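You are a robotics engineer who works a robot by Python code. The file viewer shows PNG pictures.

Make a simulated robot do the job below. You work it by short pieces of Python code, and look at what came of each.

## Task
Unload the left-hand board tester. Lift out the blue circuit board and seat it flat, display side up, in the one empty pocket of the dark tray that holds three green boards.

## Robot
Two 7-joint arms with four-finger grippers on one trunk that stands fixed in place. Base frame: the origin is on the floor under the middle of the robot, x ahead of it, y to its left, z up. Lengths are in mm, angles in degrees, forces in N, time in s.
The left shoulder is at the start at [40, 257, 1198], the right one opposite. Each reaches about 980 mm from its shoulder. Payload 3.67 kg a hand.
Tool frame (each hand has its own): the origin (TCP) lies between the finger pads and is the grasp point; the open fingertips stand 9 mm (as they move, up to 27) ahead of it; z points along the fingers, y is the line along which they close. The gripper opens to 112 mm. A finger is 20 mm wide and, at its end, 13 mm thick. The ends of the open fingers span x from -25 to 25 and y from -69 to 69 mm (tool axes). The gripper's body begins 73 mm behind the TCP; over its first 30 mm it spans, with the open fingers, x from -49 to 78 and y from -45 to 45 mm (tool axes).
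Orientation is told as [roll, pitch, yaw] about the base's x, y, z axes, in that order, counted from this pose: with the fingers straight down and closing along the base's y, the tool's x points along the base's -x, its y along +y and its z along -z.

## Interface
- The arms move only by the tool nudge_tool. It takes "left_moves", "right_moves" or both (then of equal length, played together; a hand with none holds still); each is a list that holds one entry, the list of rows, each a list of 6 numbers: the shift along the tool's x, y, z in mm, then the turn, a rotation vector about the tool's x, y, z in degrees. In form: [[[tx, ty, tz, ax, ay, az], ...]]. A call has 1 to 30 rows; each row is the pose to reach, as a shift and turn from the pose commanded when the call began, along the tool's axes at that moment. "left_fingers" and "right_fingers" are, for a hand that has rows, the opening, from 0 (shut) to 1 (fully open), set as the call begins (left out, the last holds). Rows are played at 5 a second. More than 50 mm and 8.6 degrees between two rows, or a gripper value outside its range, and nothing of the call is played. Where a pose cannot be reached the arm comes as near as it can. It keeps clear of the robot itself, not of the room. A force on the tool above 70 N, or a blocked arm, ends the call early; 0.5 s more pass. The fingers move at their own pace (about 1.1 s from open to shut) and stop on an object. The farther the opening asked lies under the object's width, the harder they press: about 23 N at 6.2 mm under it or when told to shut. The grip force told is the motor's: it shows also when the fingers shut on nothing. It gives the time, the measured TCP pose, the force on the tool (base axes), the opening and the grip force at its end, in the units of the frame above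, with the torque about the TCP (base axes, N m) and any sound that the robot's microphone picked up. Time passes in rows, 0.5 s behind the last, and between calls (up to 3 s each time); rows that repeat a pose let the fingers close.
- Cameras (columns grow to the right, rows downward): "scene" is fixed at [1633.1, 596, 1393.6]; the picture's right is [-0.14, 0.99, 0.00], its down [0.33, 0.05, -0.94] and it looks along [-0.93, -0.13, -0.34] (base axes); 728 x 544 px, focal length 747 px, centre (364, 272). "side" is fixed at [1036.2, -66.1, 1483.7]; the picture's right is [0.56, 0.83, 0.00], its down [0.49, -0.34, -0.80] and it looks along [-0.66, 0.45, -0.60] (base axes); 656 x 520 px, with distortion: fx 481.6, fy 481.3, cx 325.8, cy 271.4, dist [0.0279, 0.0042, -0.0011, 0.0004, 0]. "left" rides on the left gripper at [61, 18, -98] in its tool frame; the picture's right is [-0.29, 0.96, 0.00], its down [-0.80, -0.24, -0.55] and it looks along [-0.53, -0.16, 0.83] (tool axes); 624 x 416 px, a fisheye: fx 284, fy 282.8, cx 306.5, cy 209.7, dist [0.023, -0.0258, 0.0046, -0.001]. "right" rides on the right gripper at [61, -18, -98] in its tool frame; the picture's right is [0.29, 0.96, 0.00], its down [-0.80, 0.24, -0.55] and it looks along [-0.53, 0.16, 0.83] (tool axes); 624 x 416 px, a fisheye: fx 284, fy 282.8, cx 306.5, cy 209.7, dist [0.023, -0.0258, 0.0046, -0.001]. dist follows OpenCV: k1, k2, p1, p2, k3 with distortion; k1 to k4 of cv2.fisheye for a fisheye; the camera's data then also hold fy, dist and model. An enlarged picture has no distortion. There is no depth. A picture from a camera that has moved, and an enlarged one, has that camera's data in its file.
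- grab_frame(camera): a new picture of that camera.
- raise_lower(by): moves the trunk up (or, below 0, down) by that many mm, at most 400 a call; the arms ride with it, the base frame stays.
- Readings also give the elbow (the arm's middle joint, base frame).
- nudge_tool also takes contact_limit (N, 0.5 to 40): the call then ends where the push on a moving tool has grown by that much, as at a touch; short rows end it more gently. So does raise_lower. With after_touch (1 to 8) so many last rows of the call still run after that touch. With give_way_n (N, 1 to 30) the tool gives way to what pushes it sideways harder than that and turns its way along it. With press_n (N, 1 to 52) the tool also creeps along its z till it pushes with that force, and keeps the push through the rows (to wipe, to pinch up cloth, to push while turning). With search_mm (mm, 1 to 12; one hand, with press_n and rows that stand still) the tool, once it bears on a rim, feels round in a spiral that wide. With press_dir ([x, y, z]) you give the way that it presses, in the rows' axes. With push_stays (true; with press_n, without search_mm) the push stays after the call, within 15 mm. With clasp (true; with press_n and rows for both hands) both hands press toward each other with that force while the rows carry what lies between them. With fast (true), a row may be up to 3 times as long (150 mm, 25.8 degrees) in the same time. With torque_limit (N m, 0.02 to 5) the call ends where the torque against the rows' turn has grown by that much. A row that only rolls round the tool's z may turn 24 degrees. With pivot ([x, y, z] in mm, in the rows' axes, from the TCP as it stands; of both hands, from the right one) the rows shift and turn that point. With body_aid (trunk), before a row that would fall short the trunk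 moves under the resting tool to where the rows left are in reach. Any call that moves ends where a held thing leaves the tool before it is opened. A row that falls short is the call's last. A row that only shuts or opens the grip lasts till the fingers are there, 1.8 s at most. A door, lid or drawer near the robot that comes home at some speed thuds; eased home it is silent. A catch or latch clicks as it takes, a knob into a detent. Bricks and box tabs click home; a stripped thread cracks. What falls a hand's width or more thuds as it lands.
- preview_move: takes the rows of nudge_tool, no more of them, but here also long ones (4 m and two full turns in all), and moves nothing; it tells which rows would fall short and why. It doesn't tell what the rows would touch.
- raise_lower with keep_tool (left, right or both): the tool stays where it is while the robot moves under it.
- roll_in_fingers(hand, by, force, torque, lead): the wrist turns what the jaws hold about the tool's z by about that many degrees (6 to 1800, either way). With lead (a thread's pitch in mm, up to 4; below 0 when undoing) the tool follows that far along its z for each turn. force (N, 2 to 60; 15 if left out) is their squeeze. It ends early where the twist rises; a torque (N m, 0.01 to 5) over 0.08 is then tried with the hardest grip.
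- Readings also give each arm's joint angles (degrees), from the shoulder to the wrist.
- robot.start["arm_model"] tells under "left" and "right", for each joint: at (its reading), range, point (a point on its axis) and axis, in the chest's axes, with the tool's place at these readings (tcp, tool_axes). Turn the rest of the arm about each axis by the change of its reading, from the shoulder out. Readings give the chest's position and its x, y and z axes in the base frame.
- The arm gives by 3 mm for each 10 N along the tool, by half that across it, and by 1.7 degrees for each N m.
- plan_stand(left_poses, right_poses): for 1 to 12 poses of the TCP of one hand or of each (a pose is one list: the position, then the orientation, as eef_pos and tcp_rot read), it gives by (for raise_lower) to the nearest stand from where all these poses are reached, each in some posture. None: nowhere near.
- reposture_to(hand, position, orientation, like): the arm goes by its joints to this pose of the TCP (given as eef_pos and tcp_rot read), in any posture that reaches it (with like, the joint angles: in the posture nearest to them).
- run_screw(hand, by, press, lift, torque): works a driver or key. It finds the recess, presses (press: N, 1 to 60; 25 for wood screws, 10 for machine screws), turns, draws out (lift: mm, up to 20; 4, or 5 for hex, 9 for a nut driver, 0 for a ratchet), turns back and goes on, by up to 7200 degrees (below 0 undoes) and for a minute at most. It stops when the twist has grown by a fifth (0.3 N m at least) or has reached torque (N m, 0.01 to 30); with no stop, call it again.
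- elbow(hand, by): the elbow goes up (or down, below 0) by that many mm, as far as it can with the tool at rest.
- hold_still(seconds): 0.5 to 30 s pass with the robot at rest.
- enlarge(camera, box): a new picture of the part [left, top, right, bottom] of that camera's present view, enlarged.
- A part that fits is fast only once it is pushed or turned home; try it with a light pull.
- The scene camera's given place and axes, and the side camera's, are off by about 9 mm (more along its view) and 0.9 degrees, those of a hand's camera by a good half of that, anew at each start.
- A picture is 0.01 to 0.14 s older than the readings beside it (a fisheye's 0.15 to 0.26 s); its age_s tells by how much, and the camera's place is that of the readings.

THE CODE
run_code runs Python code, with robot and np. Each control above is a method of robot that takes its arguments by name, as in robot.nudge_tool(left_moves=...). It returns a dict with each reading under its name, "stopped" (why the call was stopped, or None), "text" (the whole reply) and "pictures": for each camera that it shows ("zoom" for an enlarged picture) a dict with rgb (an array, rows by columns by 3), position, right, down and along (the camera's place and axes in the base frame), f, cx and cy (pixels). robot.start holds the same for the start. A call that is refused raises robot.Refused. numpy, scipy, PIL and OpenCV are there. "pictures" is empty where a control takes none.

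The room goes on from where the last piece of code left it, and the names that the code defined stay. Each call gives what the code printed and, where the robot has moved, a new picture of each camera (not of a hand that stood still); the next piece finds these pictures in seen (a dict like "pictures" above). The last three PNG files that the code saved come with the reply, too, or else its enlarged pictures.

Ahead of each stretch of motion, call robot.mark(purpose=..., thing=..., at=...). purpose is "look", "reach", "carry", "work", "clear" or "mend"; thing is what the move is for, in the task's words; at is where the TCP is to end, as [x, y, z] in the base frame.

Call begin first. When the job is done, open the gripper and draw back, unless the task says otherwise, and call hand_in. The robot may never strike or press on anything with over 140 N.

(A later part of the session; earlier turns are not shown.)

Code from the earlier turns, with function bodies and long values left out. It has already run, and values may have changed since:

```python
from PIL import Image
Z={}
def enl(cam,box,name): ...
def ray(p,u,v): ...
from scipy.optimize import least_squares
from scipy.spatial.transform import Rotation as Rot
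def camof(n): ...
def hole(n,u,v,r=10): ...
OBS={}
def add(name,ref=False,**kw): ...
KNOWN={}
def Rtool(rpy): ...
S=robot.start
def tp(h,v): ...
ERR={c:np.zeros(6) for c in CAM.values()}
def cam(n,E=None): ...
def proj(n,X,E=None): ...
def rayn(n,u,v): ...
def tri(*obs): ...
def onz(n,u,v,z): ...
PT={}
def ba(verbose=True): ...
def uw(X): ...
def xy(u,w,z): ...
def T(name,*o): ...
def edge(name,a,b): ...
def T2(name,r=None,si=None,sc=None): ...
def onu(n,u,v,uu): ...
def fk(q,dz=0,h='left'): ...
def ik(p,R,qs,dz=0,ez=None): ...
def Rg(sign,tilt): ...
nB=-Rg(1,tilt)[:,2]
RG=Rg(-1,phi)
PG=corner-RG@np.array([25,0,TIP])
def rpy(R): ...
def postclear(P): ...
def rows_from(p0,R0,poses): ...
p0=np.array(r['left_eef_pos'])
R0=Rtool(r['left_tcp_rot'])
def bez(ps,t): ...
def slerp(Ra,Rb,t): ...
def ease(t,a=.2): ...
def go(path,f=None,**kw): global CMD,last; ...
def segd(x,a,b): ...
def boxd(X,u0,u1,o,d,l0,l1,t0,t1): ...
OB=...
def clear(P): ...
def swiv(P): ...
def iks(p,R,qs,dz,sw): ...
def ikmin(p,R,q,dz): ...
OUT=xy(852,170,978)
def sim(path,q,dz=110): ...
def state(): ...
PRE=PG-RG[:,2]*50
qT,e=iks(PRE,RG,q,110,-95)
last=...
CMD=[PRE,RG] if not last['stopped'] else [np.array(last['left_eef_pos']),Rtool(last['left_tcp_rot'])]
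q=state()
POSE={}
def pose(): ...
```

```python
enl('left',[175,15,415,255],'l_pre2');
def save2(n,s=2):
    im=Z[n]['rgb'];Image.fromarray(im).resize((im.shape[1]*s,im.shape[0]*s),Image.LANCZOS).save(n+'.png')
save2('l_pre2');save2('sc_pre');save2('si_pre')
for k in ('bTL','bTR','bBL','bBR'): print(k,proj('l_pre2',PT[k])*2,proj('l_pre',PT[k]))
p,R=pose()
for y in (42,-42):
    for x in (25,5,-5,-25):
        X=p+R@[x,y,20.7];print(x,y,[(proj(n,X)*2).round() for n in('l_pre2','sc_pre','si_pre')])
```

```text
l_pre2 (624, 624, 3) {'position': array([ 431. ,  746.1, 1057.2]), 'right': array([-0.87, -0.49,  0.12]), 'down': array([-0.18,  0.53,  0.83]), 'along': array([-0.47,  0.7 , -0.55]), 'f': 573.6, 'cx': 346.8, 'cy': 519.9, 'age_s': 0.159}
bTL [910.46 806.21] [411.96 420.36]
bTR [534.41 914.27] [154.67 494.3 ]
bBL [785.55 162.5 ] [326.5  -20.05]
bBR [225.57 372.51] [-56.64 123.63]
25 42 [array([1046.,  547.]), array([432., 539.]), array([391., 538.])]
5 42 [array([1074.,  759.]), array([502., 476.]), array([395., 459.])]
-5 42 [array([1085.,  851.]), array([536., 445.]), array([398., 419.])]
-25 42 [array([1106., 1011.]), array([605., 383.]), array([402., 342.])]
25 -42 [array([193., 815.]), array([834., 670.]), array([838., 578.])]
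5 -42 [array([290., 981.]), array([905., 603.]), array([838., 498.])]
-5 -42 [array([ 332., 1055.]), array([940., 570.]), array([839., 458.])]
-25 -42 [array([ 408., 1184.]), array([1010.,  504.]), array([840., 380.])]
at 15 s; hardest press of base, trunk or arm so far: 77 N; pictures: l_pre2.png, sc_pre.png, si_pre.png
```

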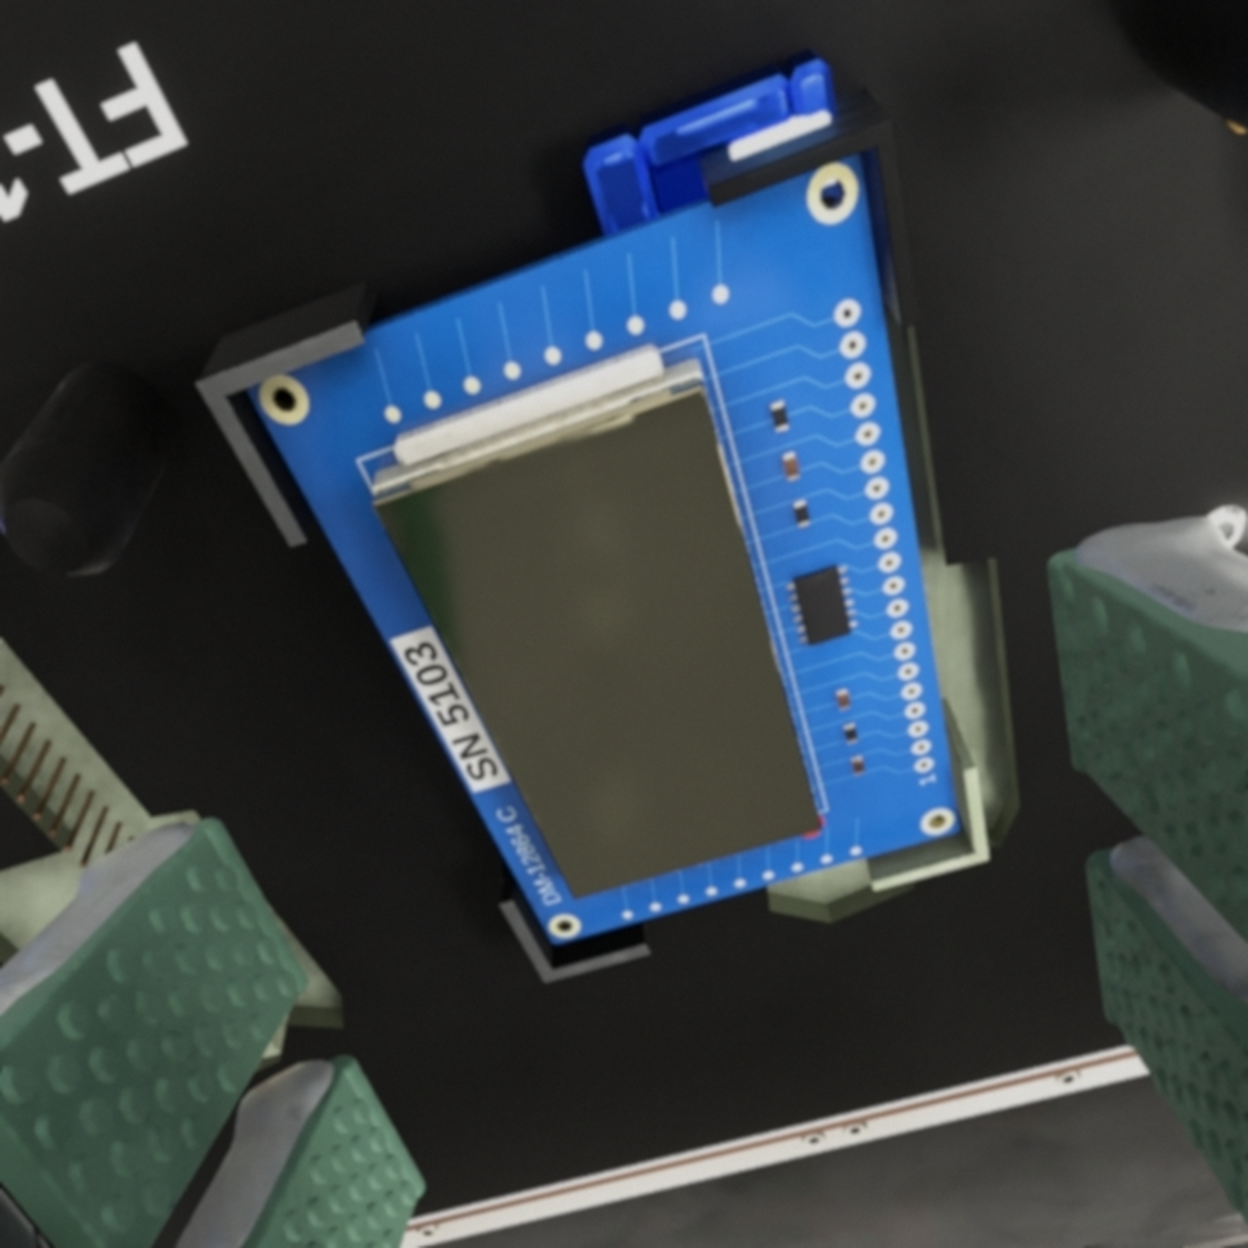

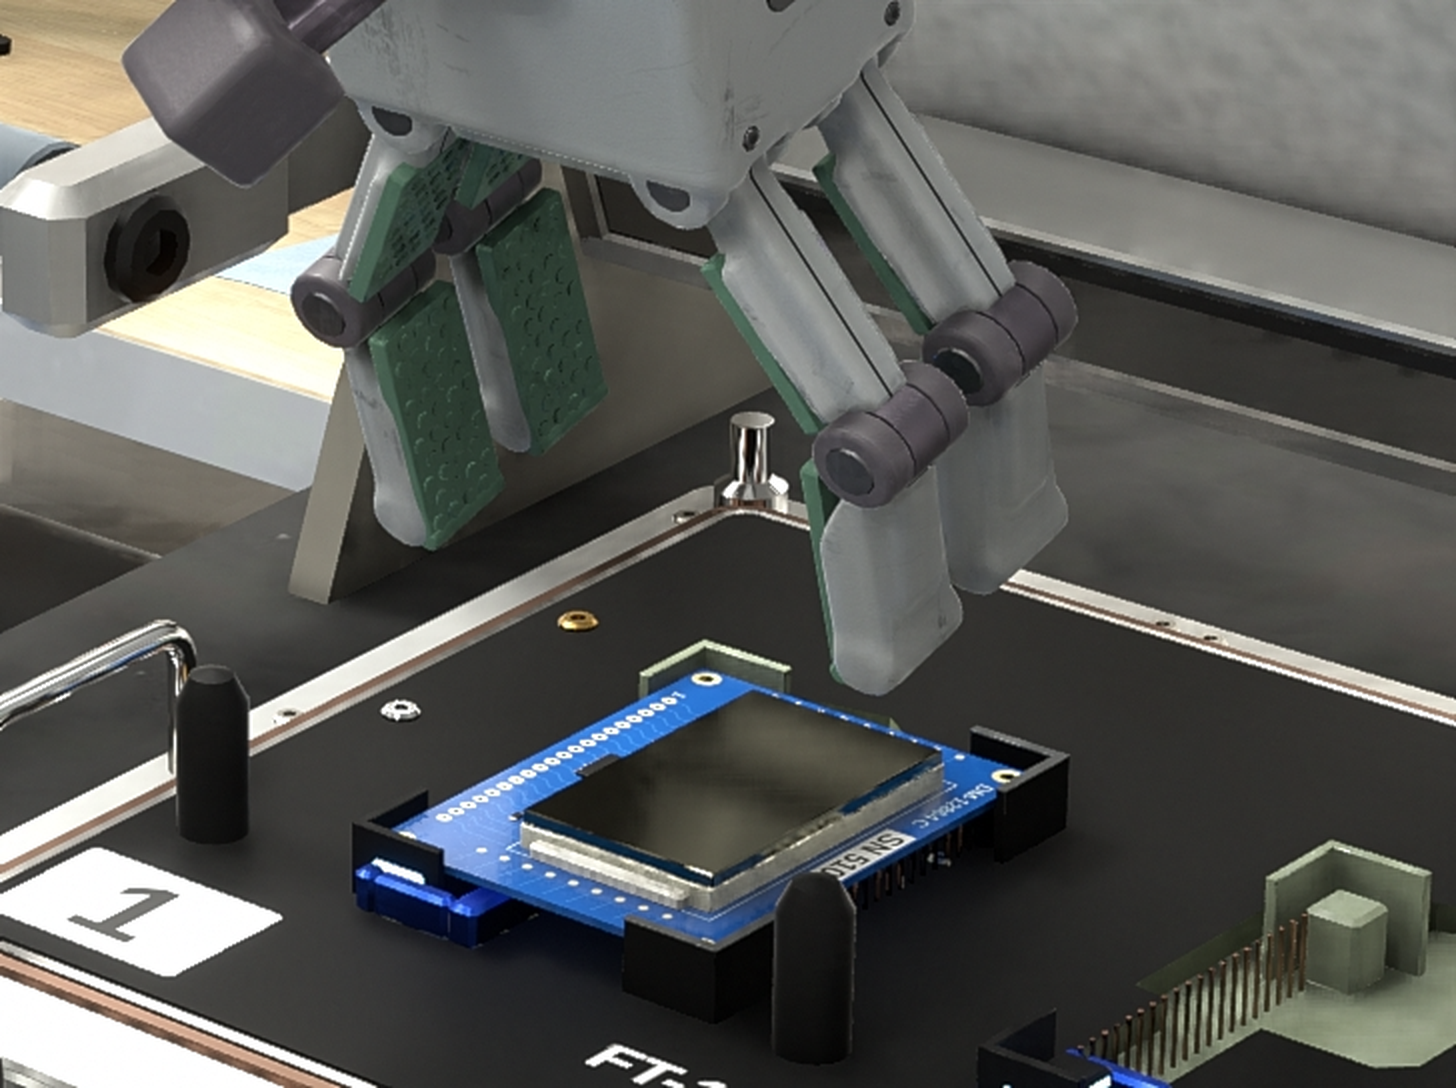

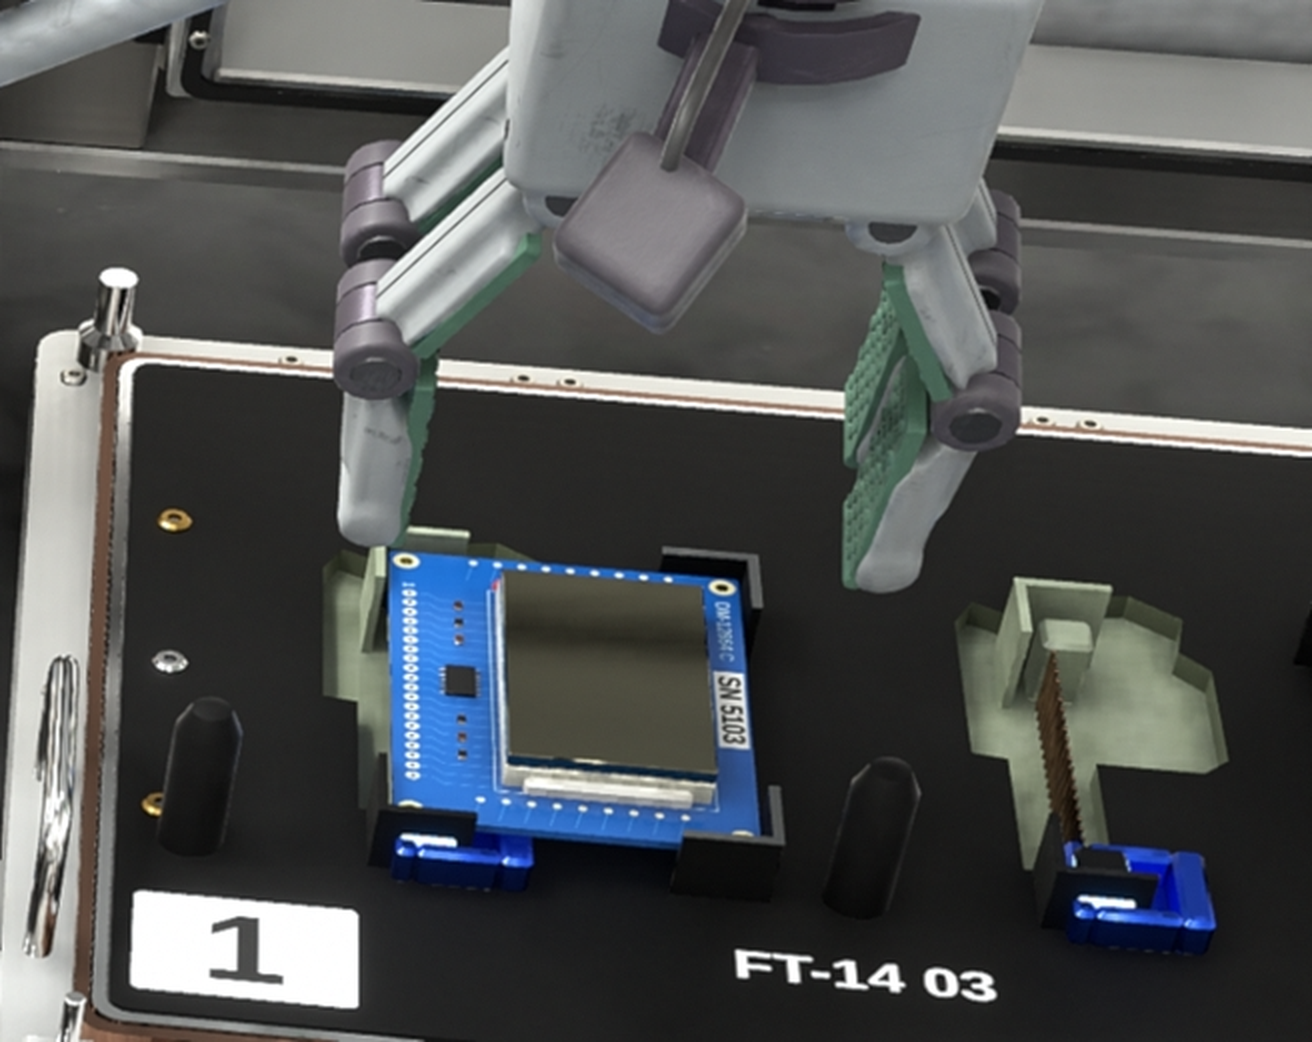

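```python
ST={'L0':(np.array(S['left_eef_pos']),Rtool(S['left_tcp_rot'])),'R0':(np.array(S['right_eef_pos']),Rtool(S['right_tcp_rot'])),'L1':(p0,R0),'pre':POSE['pre']}
IMST={'l_b':'L0','l_t':'L0','l_f1':'L0','l_f2':'L0','r_t':'R0','r_p':'R0','r_f1':'R0','r_f2':'R0','l_b3':'L1','l_pre':'pre','l_pre2':'pre'}
WID={'L0':112.2,'R0':112.4,'pre':82.0}
TIPO=[]  # station,x,side,image,uv
for k,(st,x,sd) in {'L1':('L0',25,1),'L2':('L0',-25,1),'L3':('L0',-25,-1),'R1':('R0',-25,-1),'R2':('R0',25,-1),'R3':('R0',-25,1)}.items():
    for n,uv in OBS[k].items(): TIPO.append((st,x,sd,n,uv))
for n,st,sd in [('l_f1','L0',1),('l_f2','L0',-1),('r_f1','R0',-1),('r_f2','R0',1)]:
    for x in (25,5,-5,-25): TIPO.append((st,x,sd,n,OBS[f'{n}_{x}'][n]))
h2=lambda u,v:(u/2-.25,v/2-.25)
for n,sd,L in [('l_pre2',1,{25:(1048,555),5:(1075,770),-5:(1087,856),-25:(1106,1018)}),('l_pre2',-1,{25:(215,818),5:(308,986),-5:(351,1056),-25:(426,1190)}),
               ('sc_pre',1,{25:(433,550),5:(503,486),-5:(538,456),-25:(608,392)}),('si_pre',-1,{25:(845,587),-5:(846,466)})]:
    for x,uv in L.items(): TIPO.append(('pre',x,sd,n,h2(*uv)))
for k,uv in (('bTL',(937,821)),('bTR',(564,925)),('bBL',(832,193)),('bBR',(284,399))): OBS[k]['l_pre2']=hole('l_pre2',*h2(*uv),20)
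for k,uv in (('bTR',(436,33)),('bBL',(98,230)),('bBR',(220,335))): OBS[k]['l_b3']=hole('l_b3',*uv,16)
OBS['silver']['l_pre2']=h2(1229,528)
for k in ('bBL','bBR'):
    for n in ('sc_b2','si_b2'): OBS[k].pop(n,None)
OBS['bTR'].pop('sc_b2');OBS['bTR']['sc_b2']=(569,226)
add('d1',sc_b2=(383,162),si_b2=(256,157),l_pre2=h2(820,824));add('d2',sc_b2=(522,206),si_b2=(411,170),l_pre2=h2(576,898))
add('d3',sc_b2=(353,296),si_b2=(420,313),l_pre2=h2(376,505));add('d4',sc_b2=(211,251),si_b2=(260,299),l_pre2=h2(701,391))
add('p20',sc_pre=h2(443,818),si_pre=h2(412,775),l_pre2=h2(847,313))
add('t1',sc_pre=h2(482,850),si_pre=h2(480,800),l_pre2=h2(720,294));add('t9',sc_pre=h2(667,916),si_pre=h2(685,818),l_pre2=h2(393,414))
STE={k:np.zeros(6) for k in ST}
def stpose(k,e=None):
    e=STE[k] if e is None else e;p,R=ST[k];return p+e[:3],Rot.from_rotvec(np.radians(e[3:])).as_matrix()@R
def cam(n,E=None,SE=None):
    p=Z[n];e=(E or ERR)[camof(n)]
    R=np.array([p['right'],p['down'],p['along']]).T
    o=np.array(p['position'])+R@e[:3];R=R@Rot.from_rotvec(np.radians(e[3:])).as_matrix()
    if n in IMST:
        k=IMST[n];s=(SE or STE)[k];D=Rot.from_rotvec(np.radians(s[3:])).as_matrix();o=ST[k][0]+s[:3]+D@(o-ST[k][0]);R=D@R
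    return o,R,p
FP={}
def ba():
    names=[k for k in OBS if k not in KNOWN and len(OBS[k])>1];cs=list(ERR);ss=list(ST)
    for k in ss: STE.setdefault(k,np.zeros(6))
    ws=sorted({round(w) for w in WID.values()})
    n0=24+6*len(ss);n1=n0+3+len(ws)
    x0=np.concatenate([ERR[c] for c in cs]+[STE[k] for k in ss]+[[1,63.4,86.6],[9 if w>110 else 21 for w in ws]]+[tri(*[(n,*uv) for n,uv in OBS[k].items()])[0] for k in names])
    used={n for k in names for n in OBS[k]}|{t[3] for t in TIPO}
    def res(x,rep=False):
        E={c:x[6*i:6*i+6] for i,c in enumerate(cs)};SE={k:x[24+6*i:30+6*i] for i,k in enumerate(ss)};r=[]
        for c in cs: r+=list(E[c]/((1 if c in('scene','side') else .6)*np.array([5,5,12,.55,.55,.55])))
        for k in ss: r+=list(SE[k]/np.array([.6,.6,.6,.12,.12,.12]))
        C={n:cam(n,E,SE) for n in used};X={k:x[n1+3*i:n1+3*i+3] for i,k in enumerate(names)}
        def er(n,X,uv,sg,k):
            o,R,p=C[n];d=(X-o)@R
            e=(np.array([p['cx']+p['f']*d[0]/d[2],p['cy']+p['f']*d[1]/d[2]])-.5-uv)*d[2]/p['f']
            if rep and np.linalg.norm(e)>.7: print('  res',k,n,e)
            r.extend(e/sg)
        for k in names:
            for n,uv in OBS[k].items(): er(n,X[k],uv,.25,k)
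        SP={k:stpose(k,SE[k]) for k in ss}
        for st,xx,sd,n,uv in TIPO:
            p,R=SP[st];er(n,p+R@[xx,sd*(WID[st]/2+x[n0]),x[n0+3+ws.index(round(WID[st]))]],uv,.5,(st,xx,sd))
        r.append((x[n1-1]-9)/.4)
        for b in ('b','g1','g3','g4'):
            for a,c,j in [('TL','TR',1),('BL','BR',1),('TL','BL',2),('TR','BR',2)]: r.append((np.linalg.norm(X[b+a]-X[b+c])-x[n0+j])/.1)
        return np.array(r)
    s=least_squares(res,x0,loss='soft_l1',f_scale=2,x_scale='jac');res(s.x,True)
    for i,c in enumerate(cs): ERR[c]=s.x[6*i:6*i+6];print(c,ERR[c])
    for i,k in enumerate(ss): STE[k]=s.x[24+6*i:30+6*i];print(k,STE[k])
    print('pad off, holes, tips',ws,s.x[n0:n1])
    for i,k in enumerate(names): PT[k]=s.x[n1+3*i:n1+3*i+3]
ba()
for k in PT: print(k,uw(PT[k]))
```

```text
res ('L0', -25, 1) sc_gl [-0.99 -0.14]
  res ('L0', 5, 1) l_f1 [0.5  0.95]
  res ('L0', -25, 1) l_f1 [0.1  0.97]
  res ('L0', 25, -1) l_f2 [ 1.59 -0.15]
  res ('L0', 5, -1) l_f2 [1.28 0.05]
  res ('L0', -5, -1) l_f2 [ 1.19 -0.09]
  res ('L0', -25, -1) l_f2 [1.25 0.04]
  res ('pre', 25, -1) l_pre2 [-0.74 -0.28]
  res ('pre', 5, -1) l_pre2 [-0.67 -0.52]
  res ('pre', -5, -1) l_pre2 [-0.88 -0.2 ]
  res ('pre', -25, -1) l_pre2 [-1.12 -0.74]
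  res ('pre', 25, -1) si_pre [ 1.51 -0.26]
  res ('pre', -5, -1) si_pre [ 1.54 -0.14]
scene [4.66 9.61 2.4  1.1  0.2  0.07]
side [11.09  1.13  2.55  0.02  0.29  0.09]
left [ 0.69  0.6  12.24  0.7   0.03  0.23]
right [-3.74  3.01 -1.89 -0.21  0.09 -0.25]
L0 [-0.29  0.3  -0.25 -0.   -0.01  0.05]
R0 [-0.24 -0.12  0.23  0.02 -0.02  0.06]
L1 [-0.09  0.24  0.15  0.09  0.04  0.02]
pre [ 0.59 -0.62 -0.01  0.12 -0.07 -0.07]
pad off, holes, tips [82, 112] [ 0.76 63.52 86.73 20.89  8.82]
bTL [817.24 374.48 925.45]
bTR [880.75 374.72 924.91]
bBL [817.39 288.35 915.16]
bBR [880.91 288.67 914.03]
g1TL [ 590.84 -205.34  822.15]
g1TR [ 654.35 -205.18  821.93]
g1BL [ 591.13 -292.08  822.24]
g1BR [ 654.63 -291.91  821.88]
g4TL [ 713.26 -307.23  821.61]
g4TR [ 776.8  -307.08  821.57]
g4BL [ 713.55 -393.96  821.68]
g4BR [ 777.08 -393.79  821.52]
g3TL [ 713.01 -205.01  821.66]
g3TR [ 776.53 -205.03  821.48]
g3BL [ 713.23 -291.73  821.62]
g3BR [ 776.75 -291.74  821.38]
gold [770.92 398.53 918.69]
silver [770.76 346.97 911.94]
s1 [ 619.1  -332.9   808.66]
s2 [ 611.12 -370.8   808.71]
kn1 [ 692.36  -14.16 1258.17]
kn2 [ 790.61   84.45 1258.18]
kn3 [ 372.73 -376.12 1172.99]
kn4 [ 470.74 -278.26 1172.5 ]
d1 [835.43 362.67 930.69]
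d2 [875.09 362.83 930.79]
d3 [874.77 298.93 922.54]
d4 [835.19 298.92 922.28]
p20 [817.71 299.93 915.48]
t1 [830.8  293.91 914.64]
t9 [869.99 293.88 914.56]
at 15 s; hardest press of base, trunk or arm so far: 77 N; pictures: none, as the robot has not moved
```

```python
import inspect
WID.update(L0=114.4,R0=114.4,pre=80.4)
ba()
for k in ('bTL','bTR','bBL','bBR','g1BL','g1BR','g4TL','g4BL'): print(k,uw(PT[k]))
Bc=np.mean([PT['b'+k] for k in('TL','TR','BL','BR')],0)
uB=PT['bTR']+PT['bBR']-PT['bTL']-PT['bBL'];uB/=np.linalg.norm(uB)
sB=PT['bTR']+PT['bTL']-PT['bBR']-PT['bBL'];sB/=np.linalg.norm(sB);nB=np.cross(uB,sB)
print(uw(Bc),np.degrees(uw(uB)),np.degrees(uw(sB)))
def onB(n,u,v,h=0):
    o,d=rayn(n,u,v);X=o+d*((Bc+nB*h-o)@nB)/(d@nB)-Bc;return np.array([X@uB,X@sB])
for uv in [(859,154),(959,831),(553,944),(246,392),(390,637),(920,560)]: print('edge',onB('l_pre2',*h2(*uv)))
for uv in [(305,542),(513,901),(966,769),(910,290)]: print('guide end',onB('l_pre2',*h2(*uv),3))
```

```text
res ('R0', -25, 1) si_gr [1.23 0.39]
  res ('L0', 25, 1) l_f1 [ 0.84 -0.02]
  res ('L0', 5, 1) l_f1 [1.19 0.31]
  res ('L0', -5, 1) l_f1 [ 0.93 -0.45]
  res ('L0', -25, 1) l_f1 [0.76 0.34]
  res ('L0', 25, -1) l_f2 [ 0.9  -0.38]
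  res ('pre', 25, 1) l_pre2 [-0.7   0.09]
  res ('pre', 5, 1) l_pre2 [-0.71 -0.2 ]
  res ('pre', -5, 1) l_pre2 [-0.75  0.35]
  res ('pre', 25, -1) si_pre [ 0.42 -0.59]
scene [4.5  8.76 0.74 1.06 0.21 0.04]
side [10.75  0.91  1.36 -0.    0.32  0.04]
left [ 0.55  0.88 12.27  0.62  0.11  0.26]
right [-3.76  3.08 -2.87 -0.23  0.08 -0.27]
L0 [-0.74  0.41  0.02 -0.02  0.03  0.03]
R0 [-0.01 -0.28  0.21  0.02 -0.03  0.03]
L1 [-0.27  0.23  0.19  0.1   0.1   0.04]
pre [ 1.1  -0.54 -0.33  0.23 -0.05 -0.05]
pad off, holes, tips [80, 114] [ 0.33 63.58 86.84 19.42  8.8 ]
bTL [817.73 374.73 925.6 ]
bTR [881.3  374.99 925.1 ]
bBL [817.94 288.5  915.26]
bBR [881.51 288.85 914.18]
g1BL [ 591.47 -292.49  822.14]
g1BR [ 655.04 -292.32  821.86]
g4TL [ 713.75 -307.7   821.66]
g4BL [ 714.04 -394.55  821.75]
[849.62 331.77 920.04] [57.29  0.27 -0.71] [-0.14 56.86  7.02]
edge [-35.09 -45.96]
edge [-34.72  46.39]
edge [35.44 47.  ]
edge [ 34.95 -45.45]
edge [ 34.17 -13.51]
edge [-35.04  -1.15]
guide end [ 36.67 -29.48]
guide end [36.67 32.96]
guide end [-36.74  31.99]
guide end [-37.87 -33.38]
at 15 s; hardest press of base, trunk or arm so far: 77 N; pictures: none, as the robot has not moved
```

```python
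p,R=stpose('pre')
for a,b in (((322,313),(376,377)),((847,472),(970,424)),((668,192),(893,230))):
    X,e=tri(('sc_pre',*h2(*a)),('si_pre',*h2(*b)));print(R.T@(X-p),e)
pp,RR=stpose('L0');print([RR.T@(PT[k]-pp) for k in('kn1','kn2')])
for xx in (25,5,-5,-25):
  for sd in (1,-1):
    o=[(n,*uv) for st,x,s_,n,uv in TIPO if st=='pre' and x==xx and s_==sd]
    if len(o)>1:
        X,e=tri(*o);print(xx,sd,R.T@(X-p),e,'rel board',np.array([uB,sB,nB])@(X-Bc))
```

```text
[ 24.87  54.88 -27.94] [0.2, 0.2]
[ 23.85 -52.53 -26.36] [0.2, 0.2]
[ 24.87 -27.77 -76.55] [0.2, 0.2]
[array([-26.37, -70.1 , -40.56]), array([-26.16,  69.27, -40.68])]
25 1 [24.81 41.46 20.12] [0.1, 0.1] rel board [-40.28 -24.85  46.57]
25 -1 [ 24.43 -40.7   20.5 ] [0.4, 0.4] rel board [ 41.87 -24.97  47.44]
5 1 [ 4.59 41.44 19.94] [0.3, 0.3] rel board [-40.2   -5.57  52.62]
-5 1 [-5.19 41.49 20.19] [0.0, 0.0] rel board [-40.21   3.87  55.22]
-5 -1 [ -5.17 -40.39  19.92] [0.3, 0.3] rel board [41.66  3.19 56.59]
-25 1 [-25.2   41.2   19.71] [0.0, 0.0] rel board [-39.85  22.87  61.5 ]
at 15 s; hardest press of base, trunk or arm so far: 77 N; pictures: none, as the robot has not moved
```

```python
PG=CMD[0]+uB*(-0.8)+sB*17.6+nB*(-48.5)
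RG2=Rot.from_rotvec(sB*np.radians(.4)).as_matrix()@RG
robot.mark(purpose='reach',thing='blue circuit board',at=[float(x) for x in PG])
a=CMD[0].copy()
r=go([(a+(PG-a)*t,slerp(RG,RG2,t)) for t in (.25,.55,.8,.94,1)],contact_limit=8)
q=state()
def station(k):
    ST[k]=pose();STE[k]=np.zeros(6)
def enl2(cam_,box,n,st=None,s=2):
    r=robot.enlarge(camera=cam_,box=box);Z[n]=r['pictures']['zoom']
    if st: IMST[n]=st
    save2(n,s)
station('g')
enl2('left',[165,50,425,290],'l_g','g');enl2('scene',[545,255,645,330],'sc_g');enl2('side',[432,165,507,225],'si_g')
```

```text
t: 17.2
left_eef_pos: [360.3, 840.3, 945.7]
left_tcp_rot: [0.6, -24.2, 134.8]
left_wrist_force: [-0.1, -1.0, 0.4]
left_torque: [-0.01, -0.02, -0.02]
left_grip_width: 82.0
left_gripper_force: 0.0
left_joint angles: [29.6, 29.5, 48.9, 66.7, -29.5, -101.3, 72.5]
left_elbow: [203.6, 449.5, 1068.1]
left joints allow a turn about the tool's z of: [280.0, -110.0]
trunk travel left (down, up): [-431.0, 83.0]
chest position: [6.1, 3.4, 1310.8]
chest axes: [[1.0, 0.0, -0.0044], [0.0, 1.0, -0.0026], [0.0044, 0.0026, 1.0]]
hardest press of base, trunk or arm so far: 77 N
stops so far: 1
stopped None uw [848.95 339.41 945.7 ] err [-1.58  0.72 -0.45] [ 0.    0.15 -0.  ]
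post clearance 98
swivel -95.36706798707807 (27, 'pins')
at 17 s; hardest press of base, trunk or arm so far: 77 N; pictures: scene, left, side, l_g.png, sc_g.png, si_g.png
```

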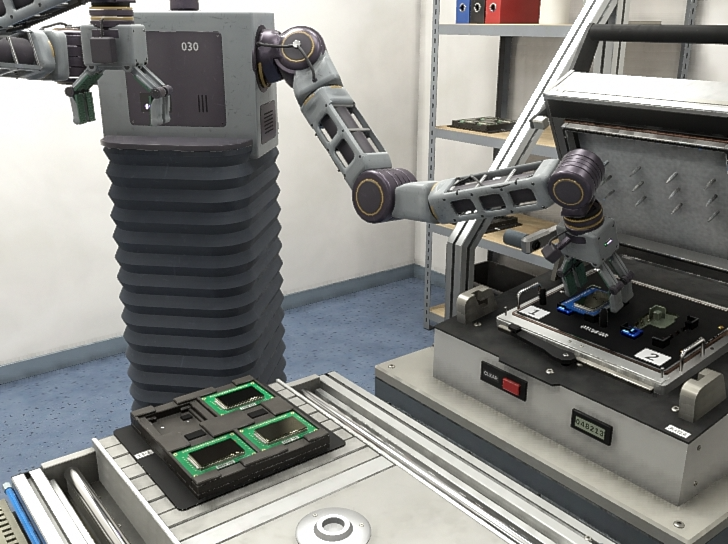

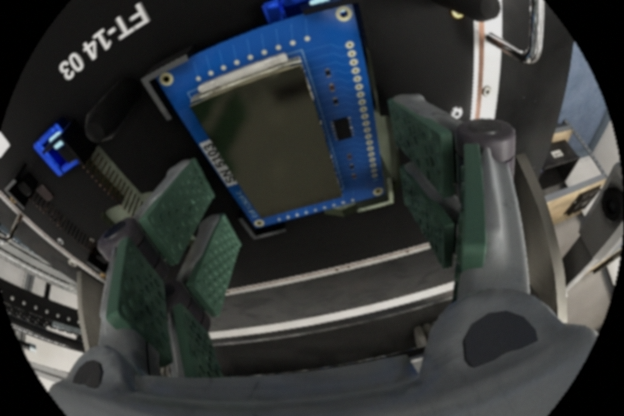

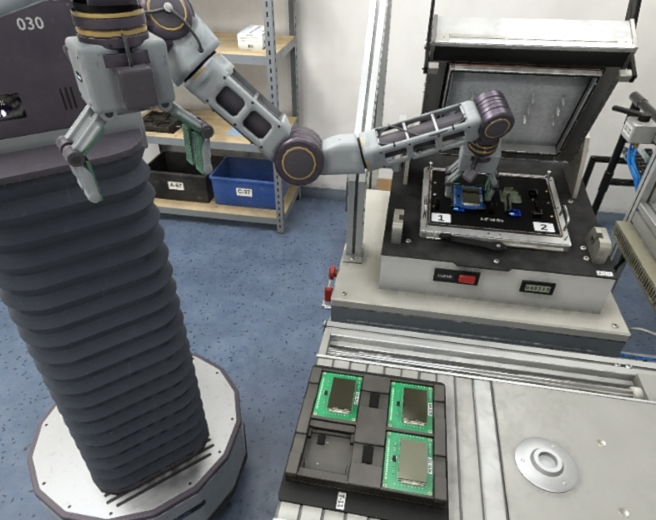

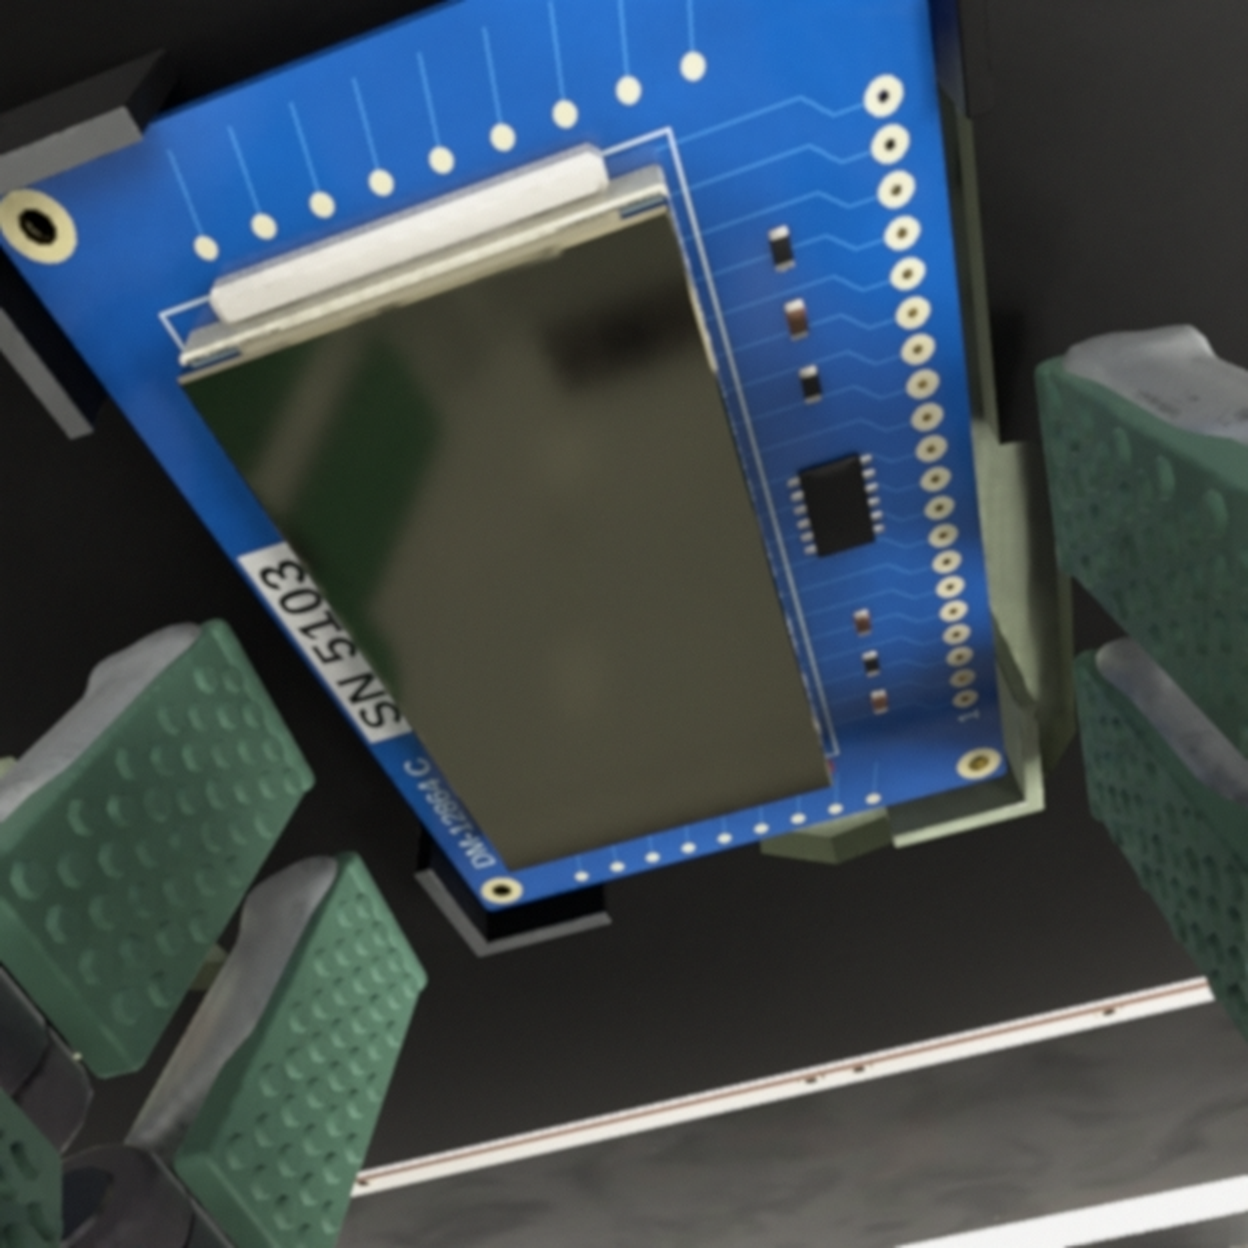

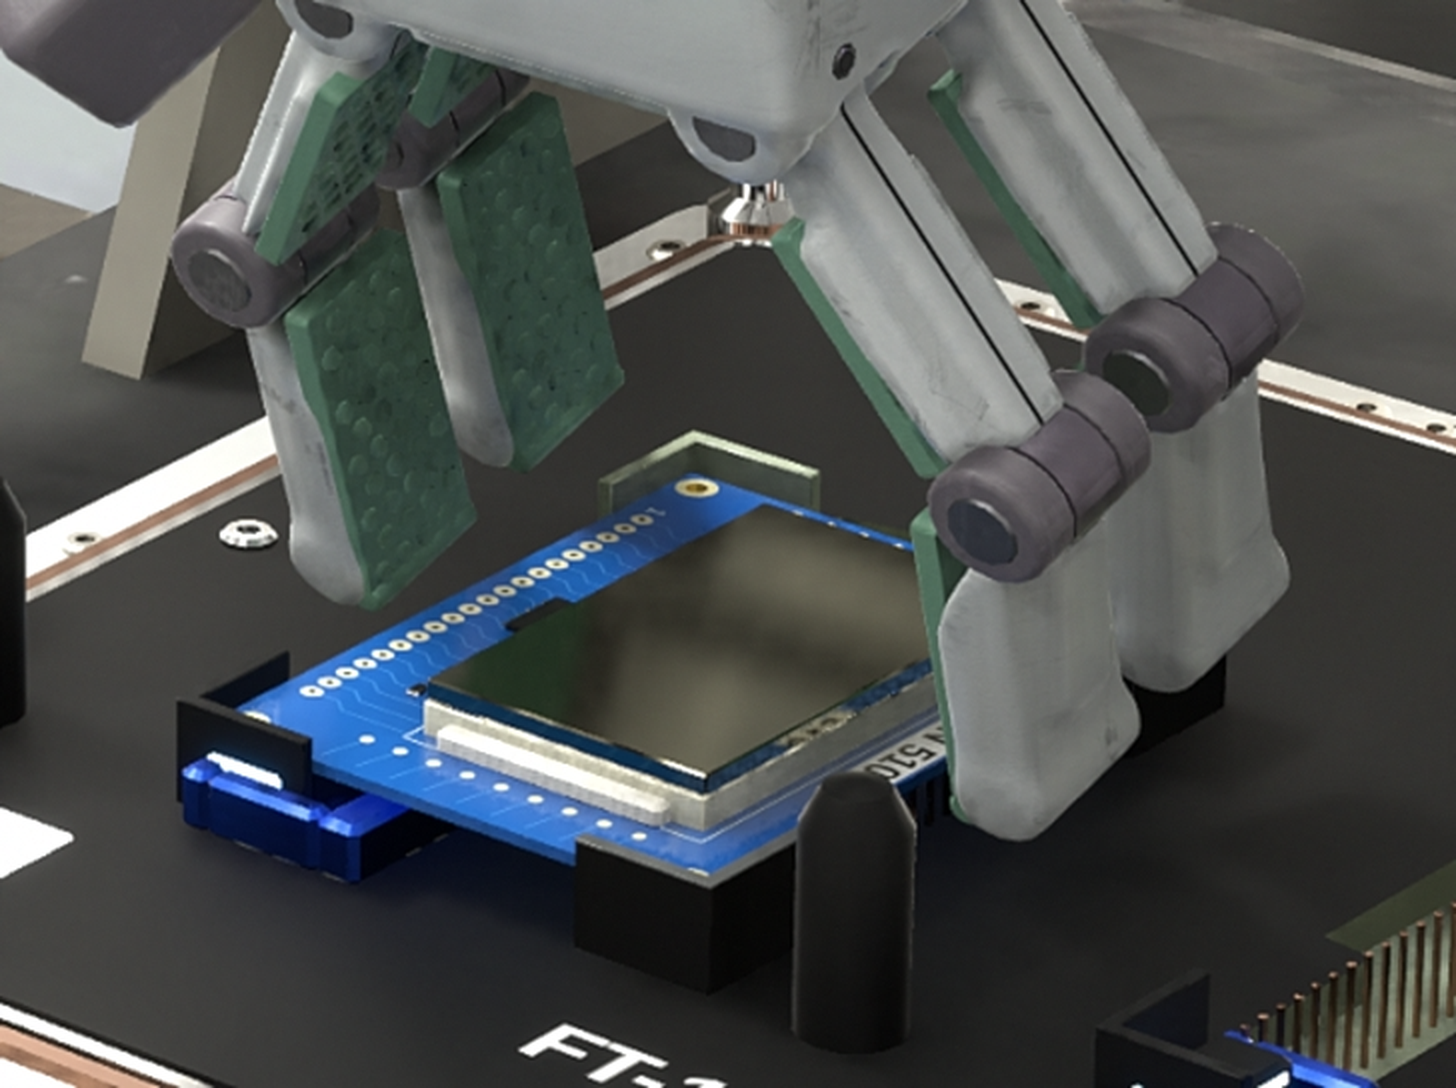

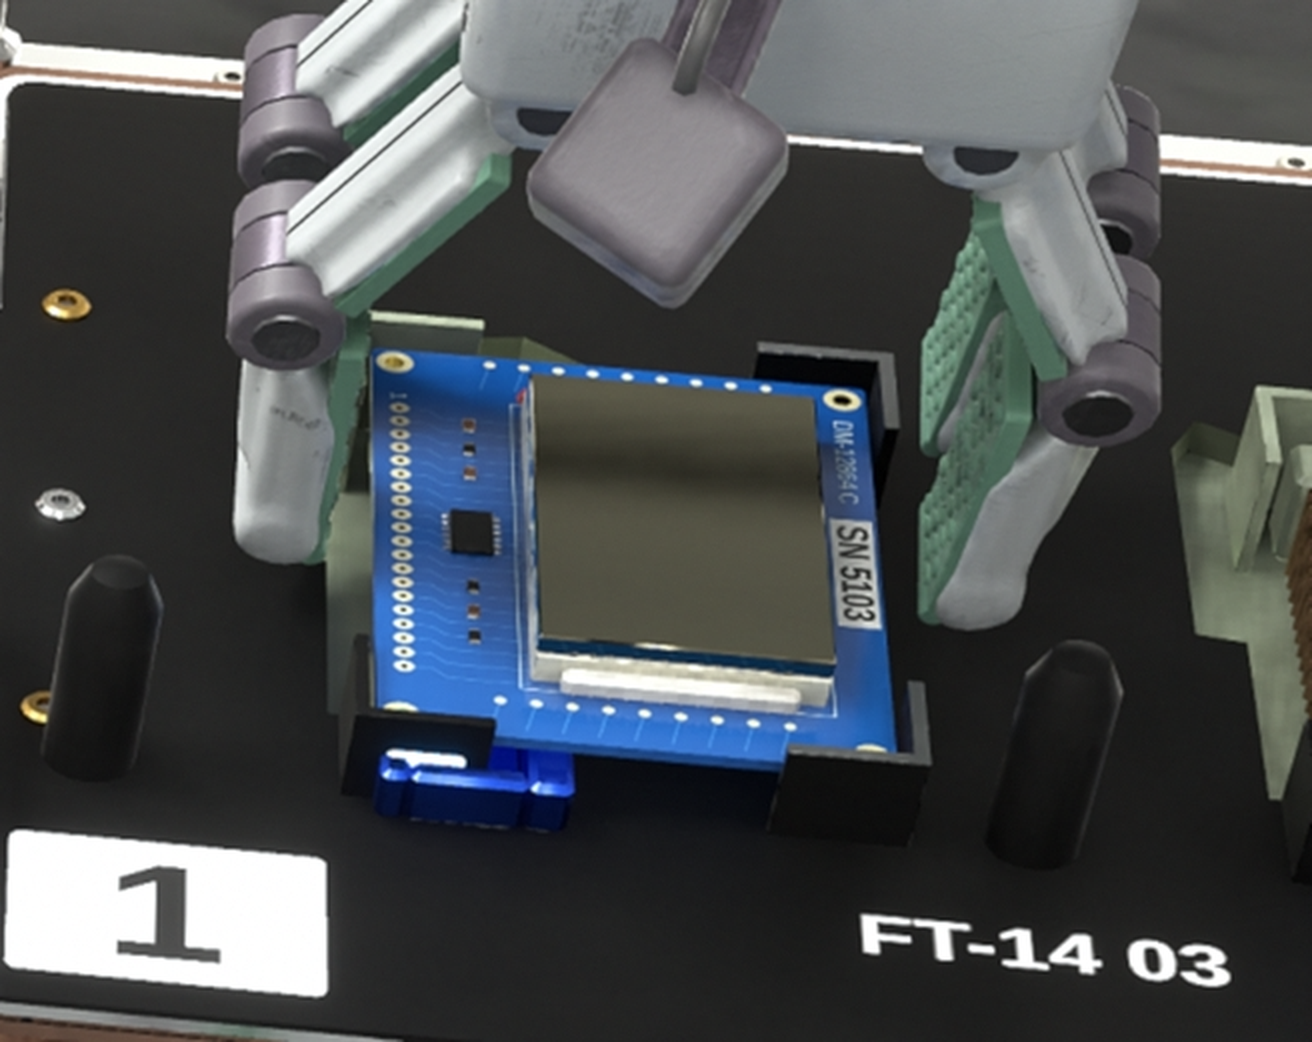

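```python
MB=np.array([uB,sB,nB])
BM={k:MB@(PT[k]-Bc) for k in('bTL','bTR','bBL','bBR','p20','t1','t9','d1','d2','d3','d4')}
for k in('bTL','bTR','bBL','bBR','p20','t1','t9'): BM[k][2]=0
def pnp(n,obs,c0,R0_):
    def r(x):
        R=Rot.from_rotvec(x[3:]).as_matrix()@R0_
        return np.concatenate([proj(n,x[:3]+R@BM[k])-np.array(uv) for k,uv in obs.items()])
    s=least_squares(r,[*c0,0,0,0],x_scale=[1,1,1,.01,.01,.01]);print('pnp rms',np.sqrt(np.mean(s.fun**2)).round(2))
    return s.x[:3],Rot.from_rotvec(s.x[3:]).as_matrix()@R0_
c,Rb=pnp('l_g',{'bTL':h2(979,763),'bTR':h2(502,890),'bBR':h2(37,226),'p20':h2(884,96),'t1':h2(692,66),'t9':h2(206,248)},Bc,MB.T)
p,R=pose();print(uw(c),'board in tool',R.T@(c-p),Rot.from_matrix(R.T@Rb).as_euler('xyz',degrees=True))
for y in (41,-41): print([Rb.T@(p+R@[x,y,20.1]-c) for x in(25,5,-5)])
for a,b in (((372,611),(322,563)),((951,815),(919,621))):
    X,e=tri(('sc_g',*h2(*a)),('si_g',*h2(*b)));print(MB@(X-Bc),e)
```

```text
pnp rms 0.28
[849.99 330.88 918.56] board in tool [18.9  -1.29 21.24] [163.23   0.12 -90.28]
[array([-42.32,  -6.02,  -0.52]), array([-42.21,  13.13,   5.25]), array([-42.16,  22.71,   8.14])]
[array([39.68, -6.31, -0.8 ]), array([39.78, 12.84,  4.97]), array([39.84, 22.41,  7.85])]
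[-42.33  -6.39  -2.52] [0.1, 0.1]
[40.51 -5.46 -3.13] [0.0, 0.0]
at 17 s; hardest press of base, trunk or arm so far: 77 N; pictures: none, as the robot has not moved
```

```python
PG=CMD[0]+uB*0.9
robot.mark(purpose='reach',thing='blue circuit board',at=[float(x) for x in PG])
r=go([(PG,RG2)]*3,64)
station('c')
enl2('left',[150,5,425,290],'l_c','c');enl2('scene',[545,255,645,330],'sc_c');enl2('side',[432,165,507,225],'si_c')
```

```text
t: 18.4
left_eef_pos: [362.2, 841.3, 947.2]
left_tcp_rot: [0.8, -24.1, 134.8]
left_wrist_force: [0.3, 0.2, -0.6]
left_mean force: [0.03, -0.06, 0.05]
left_torque: [-0.01, 0.01, 0.02]
left_grip_width: 70.0
left_gripper_force: 22.6
left_joint angles: [29.8, 29.7, 48.8, 66.4, -29.6, -101.5, 72.4]
left_elbow: [204.1, 451.1, 1068.2]
left joints allow a turn about the tool's z of: [280.0, -110.0]
trunk travel left (down, up): [-431.0, 83.0]
chest position: [6.1, 3.5, 1310.8]
chest axes: [[1.0, 0.0, -0.0045], [0.0, 1.0, -0.0027], [0.0045, 0.0027, 1.0]]
hardest press of base, trunk or arm so far: 77 N
stops so far: 1
stopped None uw [851.   338.77 947.2 ] err [-0.42  0.08  1.06] [-0.1   0.33  0.08]
post clearance 99
at 18 s; hardest press of base, trunk or arm so far: 77 N; pictures: scene, left, side, l_c.png, sc_c.png, si_c.png
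```

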